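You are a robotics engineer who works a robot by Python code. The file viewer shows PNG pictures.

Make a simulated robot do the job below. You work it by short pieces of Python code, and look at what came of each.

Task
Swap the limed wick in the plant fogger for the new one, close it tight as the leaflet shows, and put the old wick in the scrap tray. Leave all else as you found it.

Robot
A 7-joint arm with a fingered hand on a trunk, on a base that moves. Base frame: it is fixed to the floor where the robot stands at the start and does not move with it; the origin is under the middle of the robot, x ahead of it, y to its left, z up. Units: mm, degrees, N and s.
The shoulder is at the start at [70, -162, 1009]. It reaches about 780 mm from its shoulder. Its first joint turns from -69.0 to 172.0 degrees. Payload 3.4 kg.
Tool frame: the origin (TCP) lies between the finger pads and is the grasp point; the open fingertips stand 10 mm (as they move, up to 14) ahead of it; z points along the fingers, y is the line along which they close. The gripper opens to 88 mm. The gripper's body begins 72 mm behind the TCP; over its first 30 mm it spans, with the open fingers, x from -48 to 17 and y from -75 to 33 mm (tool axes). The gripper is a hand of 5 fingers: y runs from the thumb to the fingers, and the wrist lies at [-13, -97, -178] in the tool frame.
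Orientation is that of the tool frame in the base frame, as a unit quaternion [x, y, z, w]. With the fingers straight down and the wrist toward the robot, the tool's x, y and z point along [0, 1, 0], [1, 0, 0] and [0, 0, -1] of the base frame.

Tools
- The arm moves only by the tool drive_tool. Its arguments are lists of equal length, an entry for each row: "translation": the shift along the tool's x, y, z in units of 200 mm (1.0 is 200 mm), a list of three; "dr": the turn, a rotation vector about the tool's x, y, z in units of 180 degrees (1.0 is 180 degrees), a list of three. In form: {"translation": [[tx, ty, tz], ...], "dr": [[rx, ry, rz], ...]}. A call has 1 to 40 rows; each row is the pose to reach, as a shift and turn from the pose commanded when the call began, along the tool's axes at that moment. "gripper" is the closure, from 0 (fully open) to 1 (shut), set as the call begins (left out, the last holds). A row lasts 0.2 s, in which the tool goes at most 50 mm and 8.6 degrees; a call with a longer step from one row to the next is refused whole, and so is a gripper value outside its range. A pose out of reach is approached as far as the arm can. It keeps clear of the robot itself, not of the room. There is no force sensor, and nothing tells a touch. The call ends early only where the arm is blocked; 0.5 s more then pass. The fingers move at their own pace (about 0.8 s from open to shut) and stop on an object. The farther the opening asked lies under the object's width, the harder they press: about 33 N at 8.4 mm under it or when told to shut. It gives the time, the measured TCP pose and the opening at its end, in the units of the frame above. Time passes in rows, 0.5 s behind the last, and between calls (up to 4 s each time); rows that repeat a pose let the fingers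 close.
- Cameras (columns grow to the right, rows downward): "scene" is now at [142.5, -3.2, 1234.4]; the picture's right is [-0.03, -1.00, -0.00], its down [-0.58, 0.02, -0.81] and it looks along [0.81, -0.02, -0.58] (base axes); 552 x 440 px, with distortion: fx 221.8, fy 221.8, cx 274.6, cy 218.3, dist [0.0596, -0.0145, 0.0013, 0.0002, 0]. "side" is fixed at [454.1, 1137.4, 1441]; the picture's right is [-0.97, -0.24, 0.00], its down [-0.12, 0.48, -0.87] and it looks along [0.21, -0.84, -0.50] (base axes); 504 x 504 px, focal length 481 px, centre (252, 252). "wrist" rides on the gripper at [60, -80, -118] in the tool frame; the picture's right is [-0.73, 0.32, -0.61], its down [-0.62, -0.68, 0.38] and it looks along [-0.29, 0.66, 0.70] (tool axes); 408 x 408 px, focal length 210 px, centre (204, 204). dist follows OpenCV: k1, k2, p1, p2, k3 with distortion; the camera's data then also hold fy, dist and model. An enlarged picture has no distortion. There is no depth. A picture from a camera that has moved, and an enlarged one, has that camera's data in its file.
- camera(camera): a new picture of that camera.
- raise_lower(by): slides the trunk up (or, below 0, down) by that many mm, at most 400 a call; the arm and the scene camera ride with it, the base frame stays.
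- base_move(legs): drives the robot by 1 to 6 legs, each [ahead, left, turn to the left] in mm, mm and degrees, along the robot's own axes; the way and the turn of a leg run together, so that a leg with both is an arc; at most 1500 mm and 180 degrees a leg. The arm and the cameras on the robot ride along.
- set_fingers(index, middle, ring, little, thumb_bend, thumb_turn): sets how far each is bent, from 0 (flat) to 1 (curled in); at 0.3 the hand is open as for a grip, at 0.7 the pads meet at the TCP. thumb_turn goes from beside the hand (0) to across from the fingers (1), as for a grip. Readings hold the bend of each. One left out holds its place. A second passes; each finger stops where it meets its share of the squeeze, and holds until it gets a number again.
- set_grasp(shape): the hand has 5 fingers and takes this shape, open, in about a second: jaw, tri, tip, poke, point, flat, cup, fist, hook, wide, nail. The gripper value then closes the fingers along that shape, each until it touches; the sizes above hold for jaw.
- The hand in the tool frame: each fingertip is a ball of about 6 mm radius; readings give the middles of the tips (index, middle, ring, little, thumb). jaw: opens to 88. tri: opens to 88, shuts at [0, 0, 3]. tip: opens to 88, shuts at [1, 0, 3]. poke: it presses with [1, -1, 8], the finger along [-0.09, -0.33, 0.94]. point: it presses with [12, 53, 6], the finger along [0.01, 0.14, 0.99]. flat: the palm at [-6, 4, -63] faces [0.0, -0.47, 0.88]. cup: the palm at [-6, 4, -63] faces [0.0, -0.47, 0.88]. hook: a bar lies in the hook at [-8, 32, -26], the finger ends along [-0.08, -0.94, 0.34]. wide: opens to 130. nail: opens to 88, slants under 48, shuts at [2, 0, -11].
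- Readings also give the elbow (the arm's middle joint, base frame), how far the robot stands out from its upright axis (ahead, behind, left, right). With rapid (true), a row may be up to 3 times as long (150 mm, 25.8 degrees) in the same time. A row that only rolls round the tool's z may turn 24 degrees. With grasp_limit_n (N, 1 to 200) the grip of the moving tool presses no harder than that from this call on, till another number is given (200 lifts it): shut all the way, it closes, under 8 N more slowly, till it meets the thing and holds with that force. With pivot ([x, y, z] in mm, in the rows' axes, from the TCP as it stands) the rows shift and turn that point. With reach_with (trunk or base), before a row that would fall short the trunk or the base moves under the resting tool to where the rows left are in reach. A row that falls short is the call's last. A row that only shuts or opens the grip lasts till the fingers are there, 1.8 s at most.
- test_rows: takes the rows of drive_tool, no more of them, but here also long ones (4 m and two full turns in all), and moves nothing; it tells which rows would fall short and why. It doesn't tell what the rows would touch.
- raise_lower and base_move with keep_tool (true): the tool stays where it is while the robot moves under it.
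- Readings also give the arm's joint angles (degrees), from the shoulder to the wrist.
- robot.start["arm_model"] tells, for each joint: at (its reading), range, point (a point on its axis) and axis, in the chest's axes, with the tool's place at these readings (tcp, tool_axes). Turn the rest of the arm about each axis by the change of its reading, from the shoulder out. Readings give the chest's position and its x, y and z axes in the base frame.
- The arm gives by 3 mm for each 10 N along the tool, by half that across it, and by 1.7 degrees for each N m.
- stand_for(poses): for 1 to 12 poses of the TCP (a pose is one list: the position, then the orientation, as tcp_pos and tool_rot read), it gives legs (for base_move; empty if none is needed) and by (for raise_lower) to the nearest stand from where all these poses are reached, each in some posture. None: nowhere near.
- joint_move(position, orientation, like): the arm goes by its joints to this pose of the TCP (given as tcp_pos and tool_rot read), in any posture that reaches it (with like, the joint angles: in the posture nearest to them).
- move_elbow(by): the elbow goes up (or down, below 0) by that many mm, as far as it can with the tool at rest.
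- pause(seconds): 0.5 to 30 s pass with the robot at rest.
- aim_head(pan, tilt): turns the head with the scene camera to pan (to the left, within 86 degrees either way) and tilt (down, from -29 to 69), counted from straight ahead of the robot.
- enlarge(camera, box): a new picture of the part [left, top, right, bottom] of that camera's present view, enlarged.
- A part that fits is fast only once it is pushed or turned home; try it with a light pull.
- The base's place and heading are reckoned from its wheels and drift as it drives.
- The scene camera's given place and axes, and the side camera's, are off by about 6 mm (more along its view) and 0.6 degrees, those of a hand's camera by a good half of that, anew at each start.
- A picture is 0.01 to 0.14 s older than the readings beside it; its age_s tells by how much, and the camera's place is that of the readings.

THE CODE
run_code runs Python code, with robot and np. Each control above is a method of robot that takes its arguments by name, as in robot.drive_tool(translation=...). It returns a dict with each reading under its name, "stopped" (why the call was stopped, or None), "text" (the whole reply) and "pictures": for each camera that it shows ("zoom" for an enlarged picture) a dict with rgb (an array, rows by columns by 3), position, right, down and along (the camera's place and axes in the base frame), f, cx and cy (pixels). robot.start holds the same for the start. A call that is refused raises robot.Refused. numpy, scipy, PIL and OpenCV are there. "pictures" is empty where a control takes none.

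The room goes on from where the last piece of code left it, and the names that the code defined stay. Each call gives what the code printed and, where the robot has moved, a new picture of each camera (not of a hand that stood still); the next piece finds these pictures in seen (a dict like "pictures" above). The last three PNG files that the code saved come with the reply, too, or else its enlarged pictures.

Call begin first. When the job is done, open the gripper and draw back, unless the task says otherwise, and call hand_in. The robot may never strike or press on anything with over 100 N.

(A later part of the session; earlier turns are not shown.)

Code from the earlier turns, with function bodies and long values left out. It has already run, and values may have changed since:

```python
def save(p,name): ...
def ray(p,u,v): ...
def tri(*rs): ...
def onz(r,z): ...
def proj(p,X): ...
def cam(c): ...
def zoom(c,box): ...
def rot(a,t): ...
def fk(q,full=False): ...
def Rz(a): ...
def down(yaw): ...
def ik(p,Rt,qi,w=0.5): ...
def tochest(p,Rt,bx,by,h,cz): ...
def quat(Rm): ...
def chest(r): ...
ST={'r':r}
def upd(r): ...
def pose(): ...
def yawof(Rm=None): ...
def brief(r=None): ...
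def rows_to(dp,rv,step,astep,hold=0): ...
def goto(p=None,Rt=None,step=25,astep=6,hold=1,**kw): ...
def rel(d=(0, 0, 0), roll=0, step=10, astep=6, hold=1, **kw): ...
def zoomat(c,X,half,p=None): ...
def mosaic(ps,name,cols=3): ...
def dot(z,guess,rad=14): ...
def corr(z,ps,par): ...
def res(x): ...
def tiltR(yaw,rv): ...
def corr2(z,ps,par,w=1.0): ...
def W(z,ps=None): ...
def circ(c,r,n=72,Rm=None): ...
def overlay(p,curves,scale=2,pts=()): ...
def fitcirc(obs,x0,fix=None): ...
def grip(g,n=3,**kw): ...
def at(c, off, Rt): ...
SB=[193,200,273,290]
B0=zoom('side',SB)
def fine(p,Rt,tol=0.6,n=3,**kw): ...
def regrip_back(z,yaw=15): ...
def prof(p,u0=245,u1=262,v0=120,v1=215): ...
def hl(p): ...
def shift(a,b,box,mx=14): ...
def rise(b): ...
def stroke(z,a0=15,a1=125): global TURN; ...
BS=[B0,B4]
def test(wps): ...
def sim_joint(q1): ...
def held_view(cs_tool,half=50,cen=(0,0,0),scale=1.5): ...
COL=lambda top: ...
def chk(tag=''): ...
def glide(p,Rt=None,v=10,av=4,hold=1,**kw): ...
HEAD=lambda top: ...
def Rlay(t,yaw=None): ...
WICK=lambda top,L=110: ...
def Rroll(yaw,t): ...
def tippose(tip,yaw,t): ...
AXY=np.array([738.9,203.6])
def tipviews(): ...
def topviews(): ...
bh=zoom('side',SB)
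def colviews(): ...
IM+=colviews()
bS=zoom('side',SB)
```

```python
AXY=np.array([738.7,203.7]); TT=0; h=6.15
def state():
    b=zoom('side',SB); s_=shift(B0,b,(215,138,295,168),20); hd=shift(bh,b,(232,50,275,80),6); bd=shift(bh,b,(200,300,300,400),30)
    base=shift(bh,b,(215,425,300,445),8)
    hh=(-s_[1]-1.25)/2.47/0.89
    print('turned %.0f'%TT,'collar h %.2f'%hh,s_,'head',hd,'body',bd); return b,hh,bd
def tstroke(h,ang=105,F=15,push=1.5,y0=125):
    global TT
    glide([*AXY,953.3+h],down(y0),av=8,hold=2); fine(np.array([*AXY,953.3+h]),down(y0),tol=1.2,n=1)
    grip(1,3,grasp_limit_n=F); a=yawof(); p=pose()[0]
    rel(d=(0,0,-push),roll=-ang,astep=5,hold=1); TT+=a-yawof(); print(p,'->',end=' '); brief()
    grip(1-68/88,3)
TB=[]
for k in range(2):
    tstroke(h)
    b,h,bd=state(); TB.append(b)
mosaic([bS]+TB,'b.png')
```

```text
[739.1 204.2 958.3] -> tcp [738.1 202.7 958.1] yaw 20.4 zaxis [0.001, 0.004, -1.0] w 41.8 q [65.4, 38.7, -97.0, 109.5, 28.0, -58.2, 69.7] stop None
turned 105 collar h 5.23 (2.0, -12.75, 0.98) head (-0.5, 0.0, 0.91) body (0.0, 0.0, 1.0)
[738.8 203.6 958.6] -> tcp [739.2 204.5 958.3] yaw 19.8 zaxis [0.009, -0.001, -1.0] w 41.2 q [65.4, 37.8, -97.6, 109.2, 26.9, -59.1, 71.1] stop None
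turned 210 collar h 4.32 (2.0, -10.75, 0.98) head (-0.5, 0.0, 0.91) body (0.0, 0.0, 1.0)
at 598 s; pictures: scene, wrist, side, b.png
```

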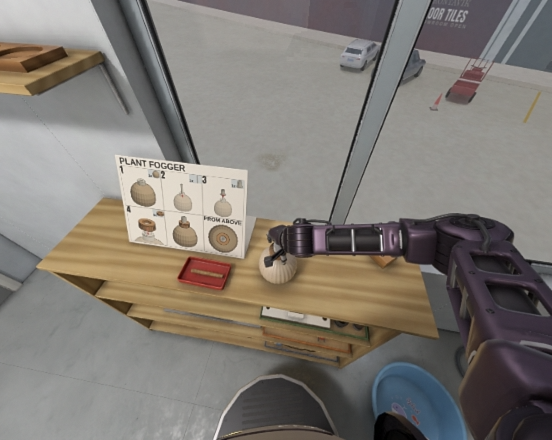

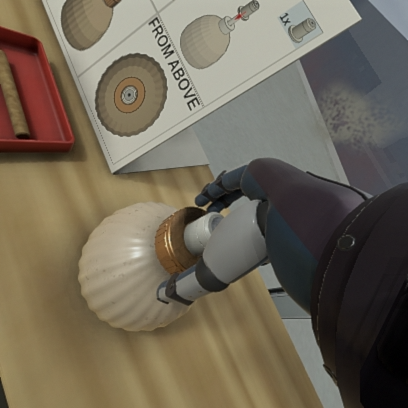

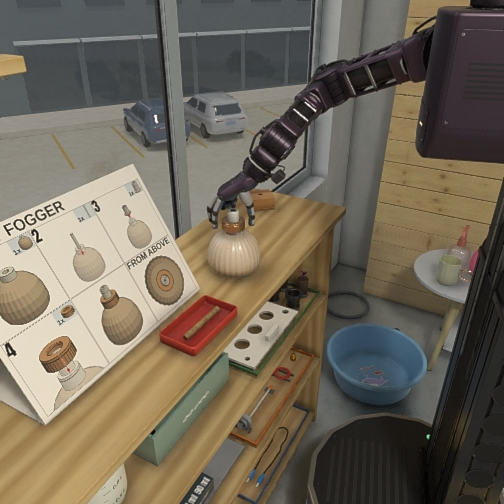

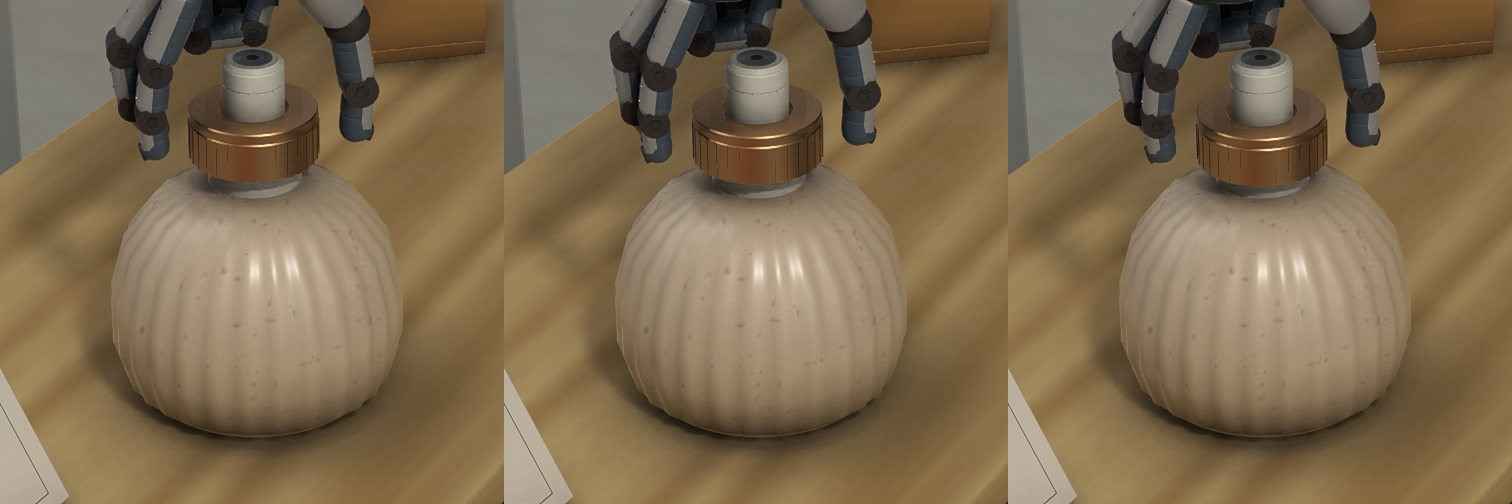

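```python
TB=[]
for k in range(4):
    h0=h; tstroke(h)
    b,h,bd=state(); TB.append(b)
    if abs(bd[0])>3 or h0-h<0.6: break
mosaic(TB,'b.png',2)
```

```text
[739.4 204.6 957.8] -> tcp [740.1 204.1 957. ] yaw 20.0 zaxis [-0.002, 0.001, -1.0] w 40.8 q [69.9, 38.4, -101.1, 110.7, 29.3, -58.3, 72.9] stop None
turned 315 collar h 3.41 (2.25, -8.75, 0.98) head (-0.25, 0.0, 0.91) body (0.0, 0.0, 1.0)
[738.7 204.4 956.3] -> tcp [740.  204.1 954.7] yaw 20.0 zaxis [0.007, 0.003, -1.0] w 40.9 q [67.2, 38.7, -97.9, 110.8, 28.5, -59.3, 71.2] stop None
turned 420 collar h 2.39 (1.75, -6.5, 0.97) head (-0.25, 0.25, 0.9) body (0.0, 0.0, 1.0)
[738.7 203.3 955.9] -> tcp [737.5 203.7 956.5] yaw 20.4 zaxis [-0.003, -0.005, -1.0] w 41.4 q [68.0, 38.5, -98.9, 110.3, 29.4, -58.9, 70.9] stop None
turned 525 collar h 1.59 (2.25, -4.75, 0.98) head (0.0, 0.0, 0.89) body (0.0, 0.0, 1.0)
[738.1 204.9 953.9] -> tcp [738.3 204.6 953.2] yaw 20.2 zaxis [0.004, 0.002, -1.0] w 42.1 q [68.6, 38.3, -100.2, 110.2, 28.7, -58.2, 72.1] stop None
turned 629 collar h 0.68 (2.25, -2.75, 0.98) head (0.0, 0.25, 0.87) body (0.0, 0.0, 1.0)
at 649 s; pictures: scene, wrist, side, b.png
```

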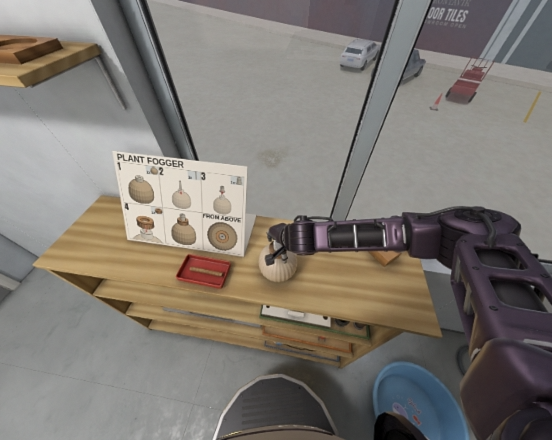

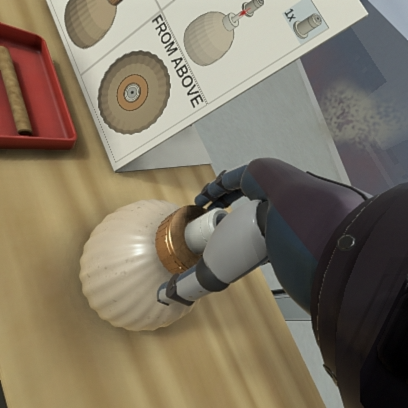

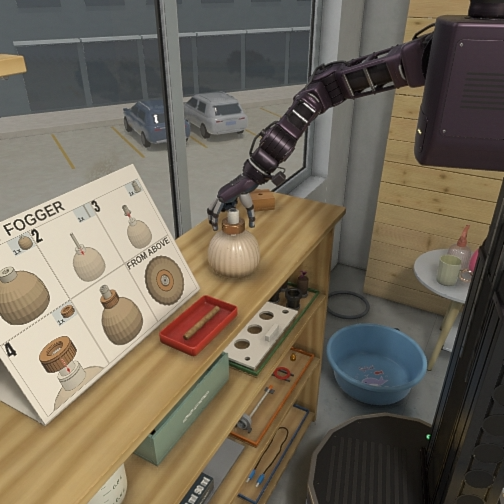

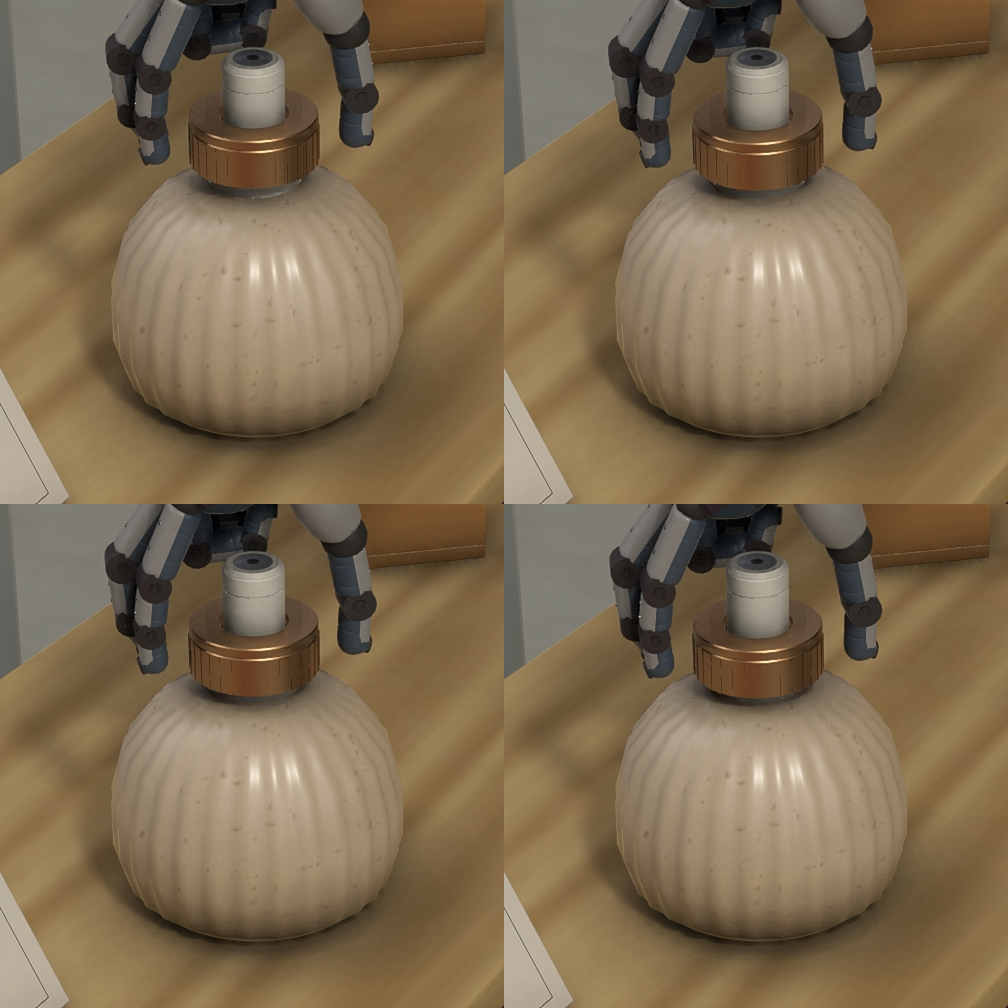

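```python
glide([*AXY,953.8],down(128),av=8,hold=2); fine(np.array([*AXY,953.8]),down(128),tol=1.2,n=1)
grip(1,3,grasp_limit_n=24); a=yawof(); brief()
rel(d=(0,0,-2),roll=-65,astep=5,hold=1)
TB=[]
for k in range(7):
    b=zoom('side',SB); bd=shift(bh,b,(220,300,300,400),40); TB.append(b)
    print('turned %.0f'%(TT+a-yawof()),'body',bd,ST['r']['tcp_pos'],ST['r']['width'])
    if abs(bd[0])>6 or yawof()<18: break
    rel(roll=-8,astep=3,hold=1)
TT+=a-yawof()
mosaic(TB[-2:],'b.png',2)
```

```text
tcp [740.5 201.9 953.8] yaw 127.8 zaxis [0.001, -0.008, -1.0] w 39.4 q [76.0, 24.3, -102.6, 64.9, 125.0, -69.5, -99.3] stop None
turned 694 body (0.0, 0.0, 1.0) [738.4, 201.7, 953.1] 38.6
turned 702 body (0.0, 0.0, 1.0) [738.1, 202.0, 953.1] 38.0
turned 710 body (0.0, 0.0, 1.0) [737.9, 202.0, 953.0] 38.0
turned 718 body (-0.25, 0.0, 1.0) [737.3, 202.3, 953.5] 38.1
turned 726 body (-0.25, 0.25, 1.0) [737.0, 202.7, 953.4] 37.7
turned 734 body (-0.25, 0.0, 1.0) [737.1, 202.7, 953.5] 37.4
turned 742 body (-0.5, 0.25, 1.0) [737.1, 202.6, 953.5] 37.1
at 664 s; pictures: scene, wrist, side, b.png
```

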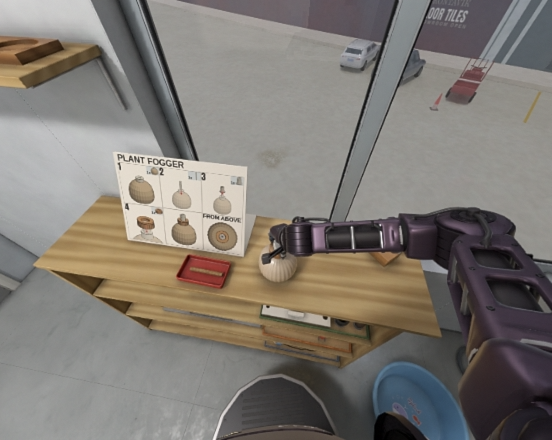

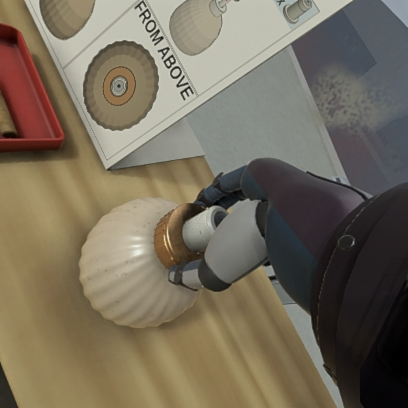

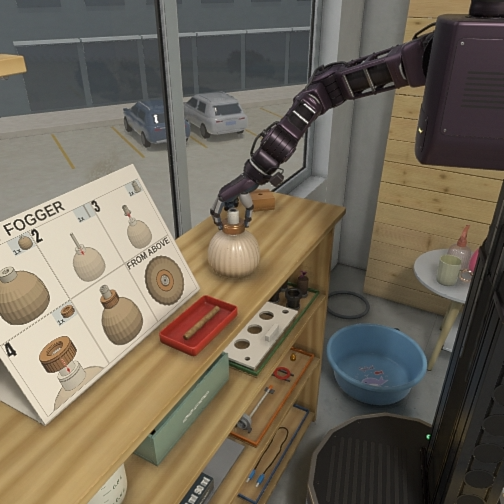

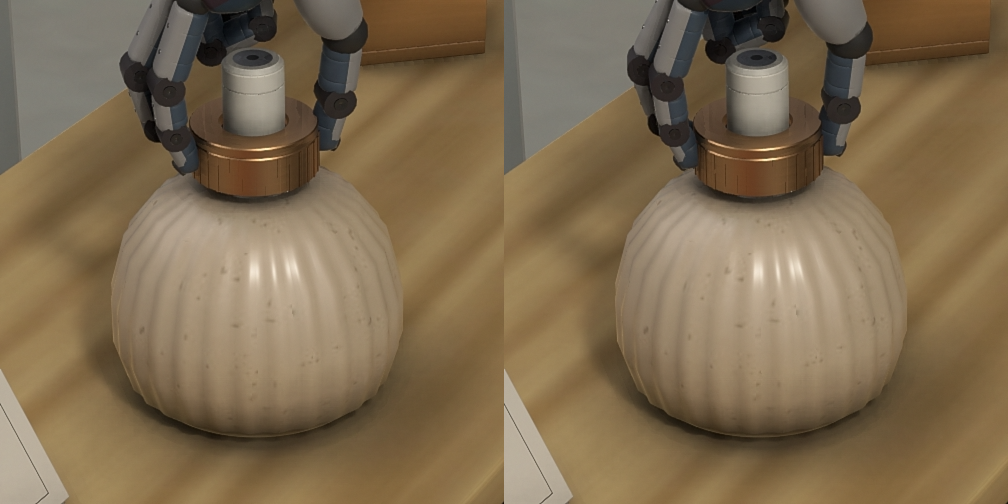

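```python
grip(1-68/88,3)
b,h,bd=state()
glide([*AXY,953],down(62),av=8,hold=2); fine(np.array([*AXY,953]),down(62),tol=1.2,n=1)
grip(1,3,grasp_limit_n=30); a=yawof(); brief()
rel(d=(0,0,-1.5),hold=1)
ZS=[];ZW=[];ZC=[]
for k in range(6):
    b=zoom('side',SB); bd=shift(bh,b,(220,300,300,400),40)
    ZS.append(zoom('side',[218,210,250,242])); ZW.append(zoom('wrist',[140,200,215,275]))
    print('yaw %.1f'%yawof(),'body',bd,ST['r']['tcp_pos'],ST['r']['width'])
    if abs(bd[0])>6 or k==5: break
    rel(roll=-4,astep=2,hold=1)
TT+=a-yawof()
mosaic([z['rgb'][200:440] for z in ZS],'a.png',2); mosaic(ZW,'b.png',3)
```

```text
turned 742 collar h -0.23 (2.0, -0.75, 0.98) head (-0.25, 0.25, 0.88) body (-0.5, 0.25, 1.0)
tcp [736.7 204.2 952.5] yaw 61.9 zaxis [-0.006, -0.0, -1.0] w 35.9 q [87.2, 35.9, -124.2, 98.7, 72.8, -18.6, 11.8] stop None
yaw 61.9 body (-0.5, 0.0, 1.0) [737.2, 203.9, 952.4] 35.9
yaw 58.2 body (-0.5, 0.0, 1.0) [736.8, 204.6, 952.2] 35.6
yaw 54.4 body (-5.0, 0.0, 1.0) [737.0, 204.5, 952.1] 35.4
yaw 50.4 body (-12.0, -0.25, 0.99) [737.5, 204.6, 951.8] 35.5
at 674 s; pictures: scene, wrist, side, a.png, b.png
```

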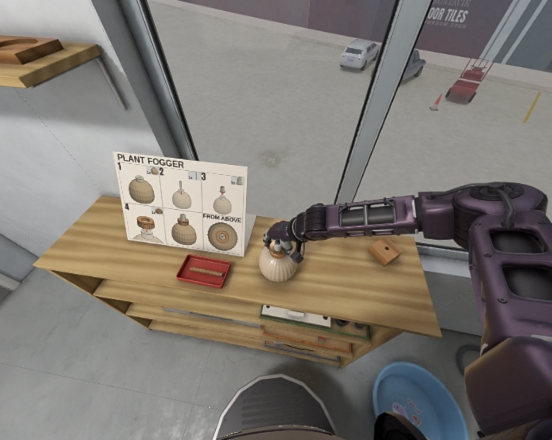

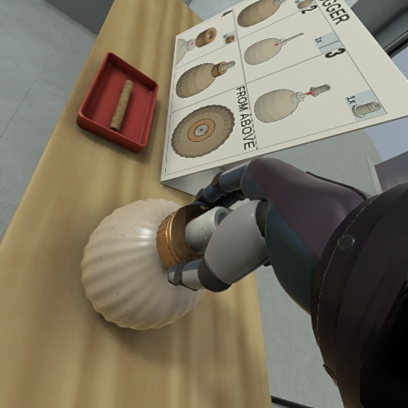

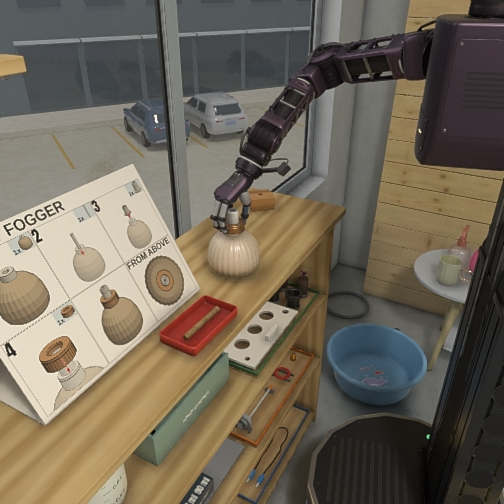

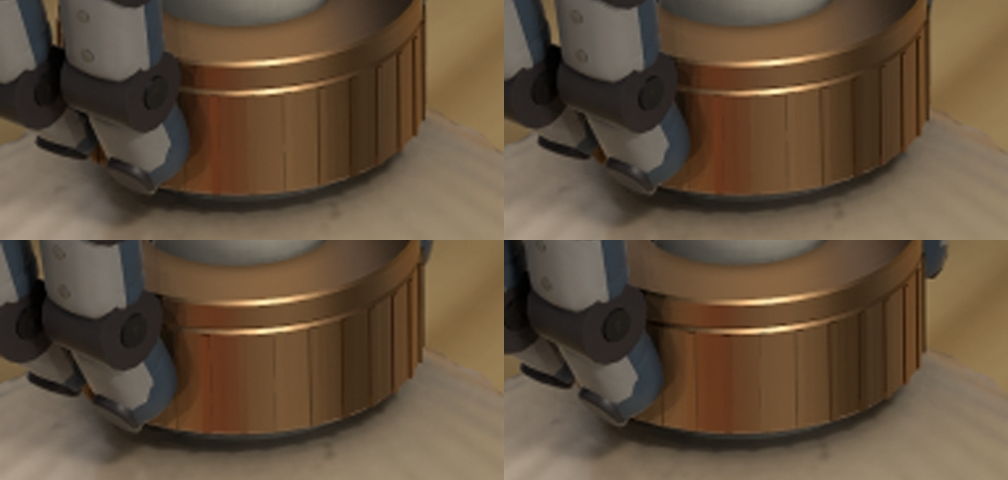

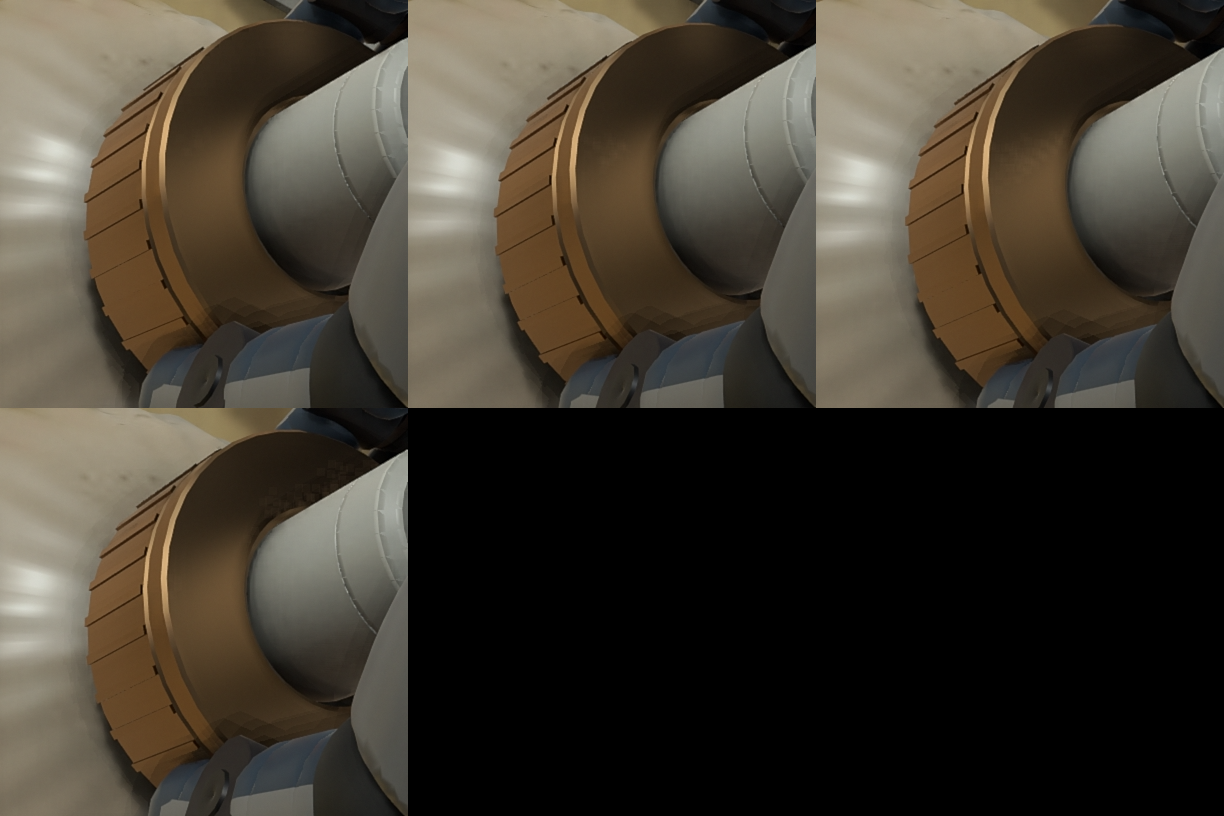

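```python
grip(1-72/88,4)
rel(d=(0,0,85),step=6,hold=2); brief()
za=W(zoomat('wrist',[*AXY,960],60))
grip(0,3)
glide([600,40,1120],down(55),v=15,hold=2); brief()
upd(robot.pause(seconds=2))
bF=zoom('side',SB)
print('collar vs start',shift(B0,bF,(215,138,295,168),20),'head vs start',shift(B0,bF,(228,55,278,95),10),'body speckles',shift(B0,bF,(220,300,300,400),30))
mosaic([B0,bF,za],'a.png')
now=cam('side'); 
mosaic([robot.start['pictures']['side'],now],'b.png')
save(zoom('scene',[150,200,420,330]),'c.png')
```

```text
tcp [ 738.   204.6 1035.5] yaw 49.9 zaxis [-0.004, 0.001, -1.0] w 71.6 q [89.0, 42.7, -110.8, 110.7, 61.2, -36.8, 32.7] stop None
tcp [ 599.2   40.7 1120.4] yaw 55.1 zaxis [0.005, -0.006, -1.0] w 87.2 q [104.1, 90.1, -109.5, 137.6, 91.1, -49.8, -9.3] stop None
collar vs start (0.0, -1.25, 0.98) head vs start (-1.0, -3.5, 0.79) body speckles (-4.5, -1.75, 0.99)
at 687 s; pictures: scene, wrist, side, a.png, b.png, c.png
```

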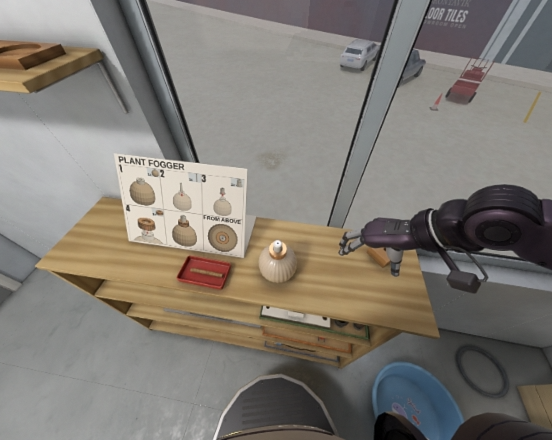

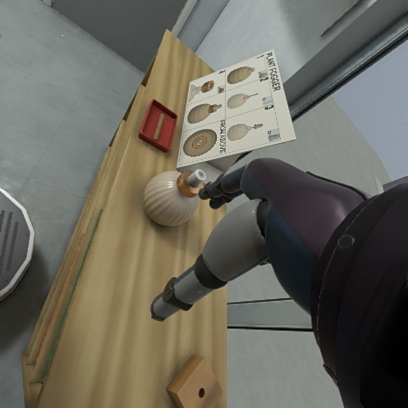

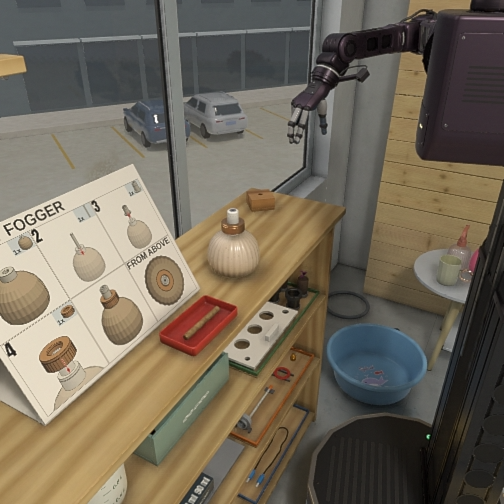

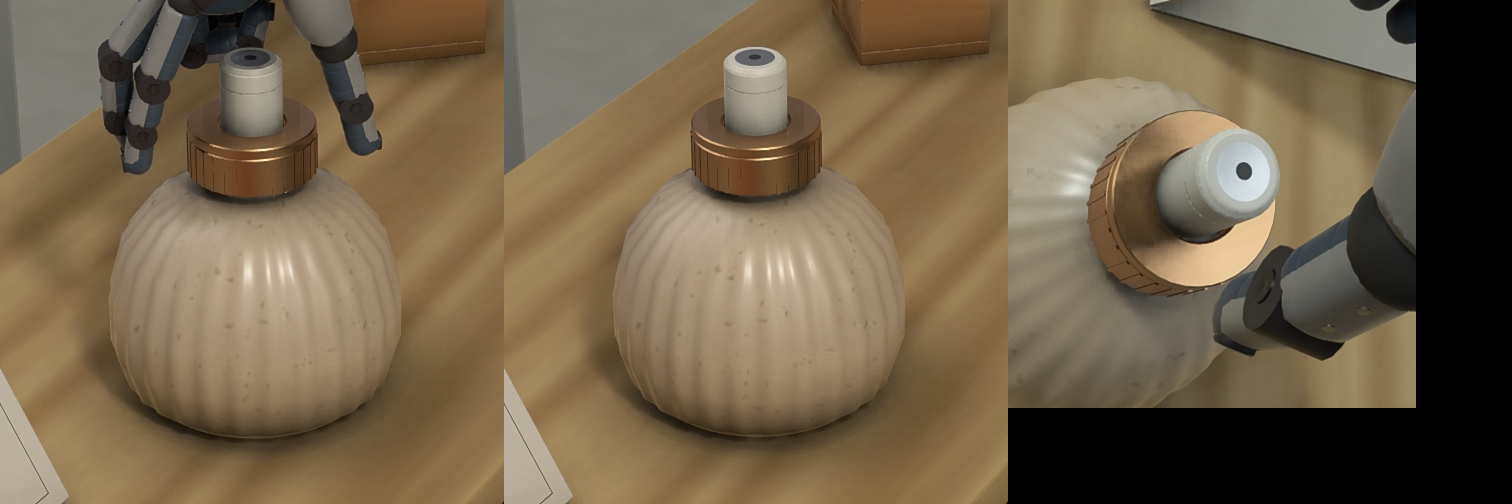

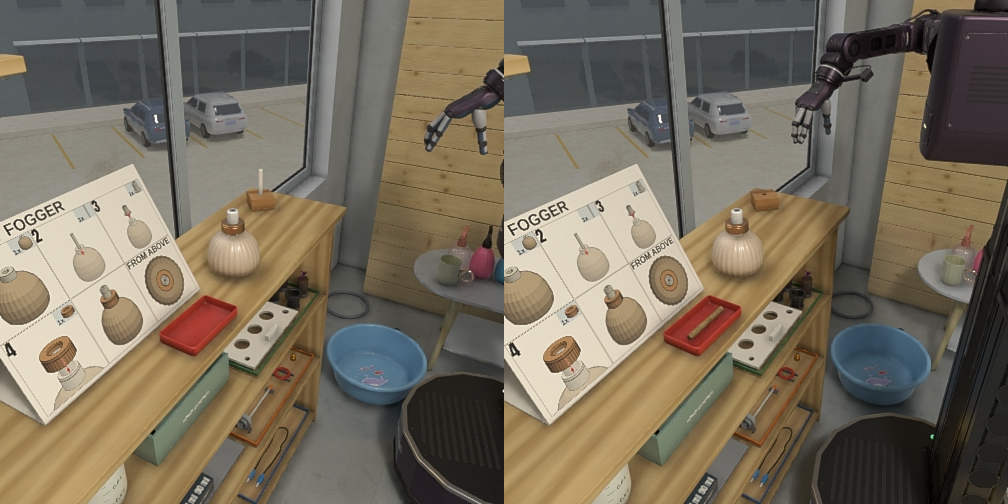

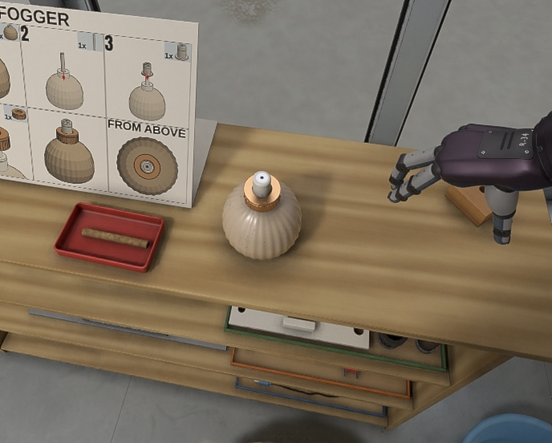

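Request:
hand_in()

```text
Handed in.
```

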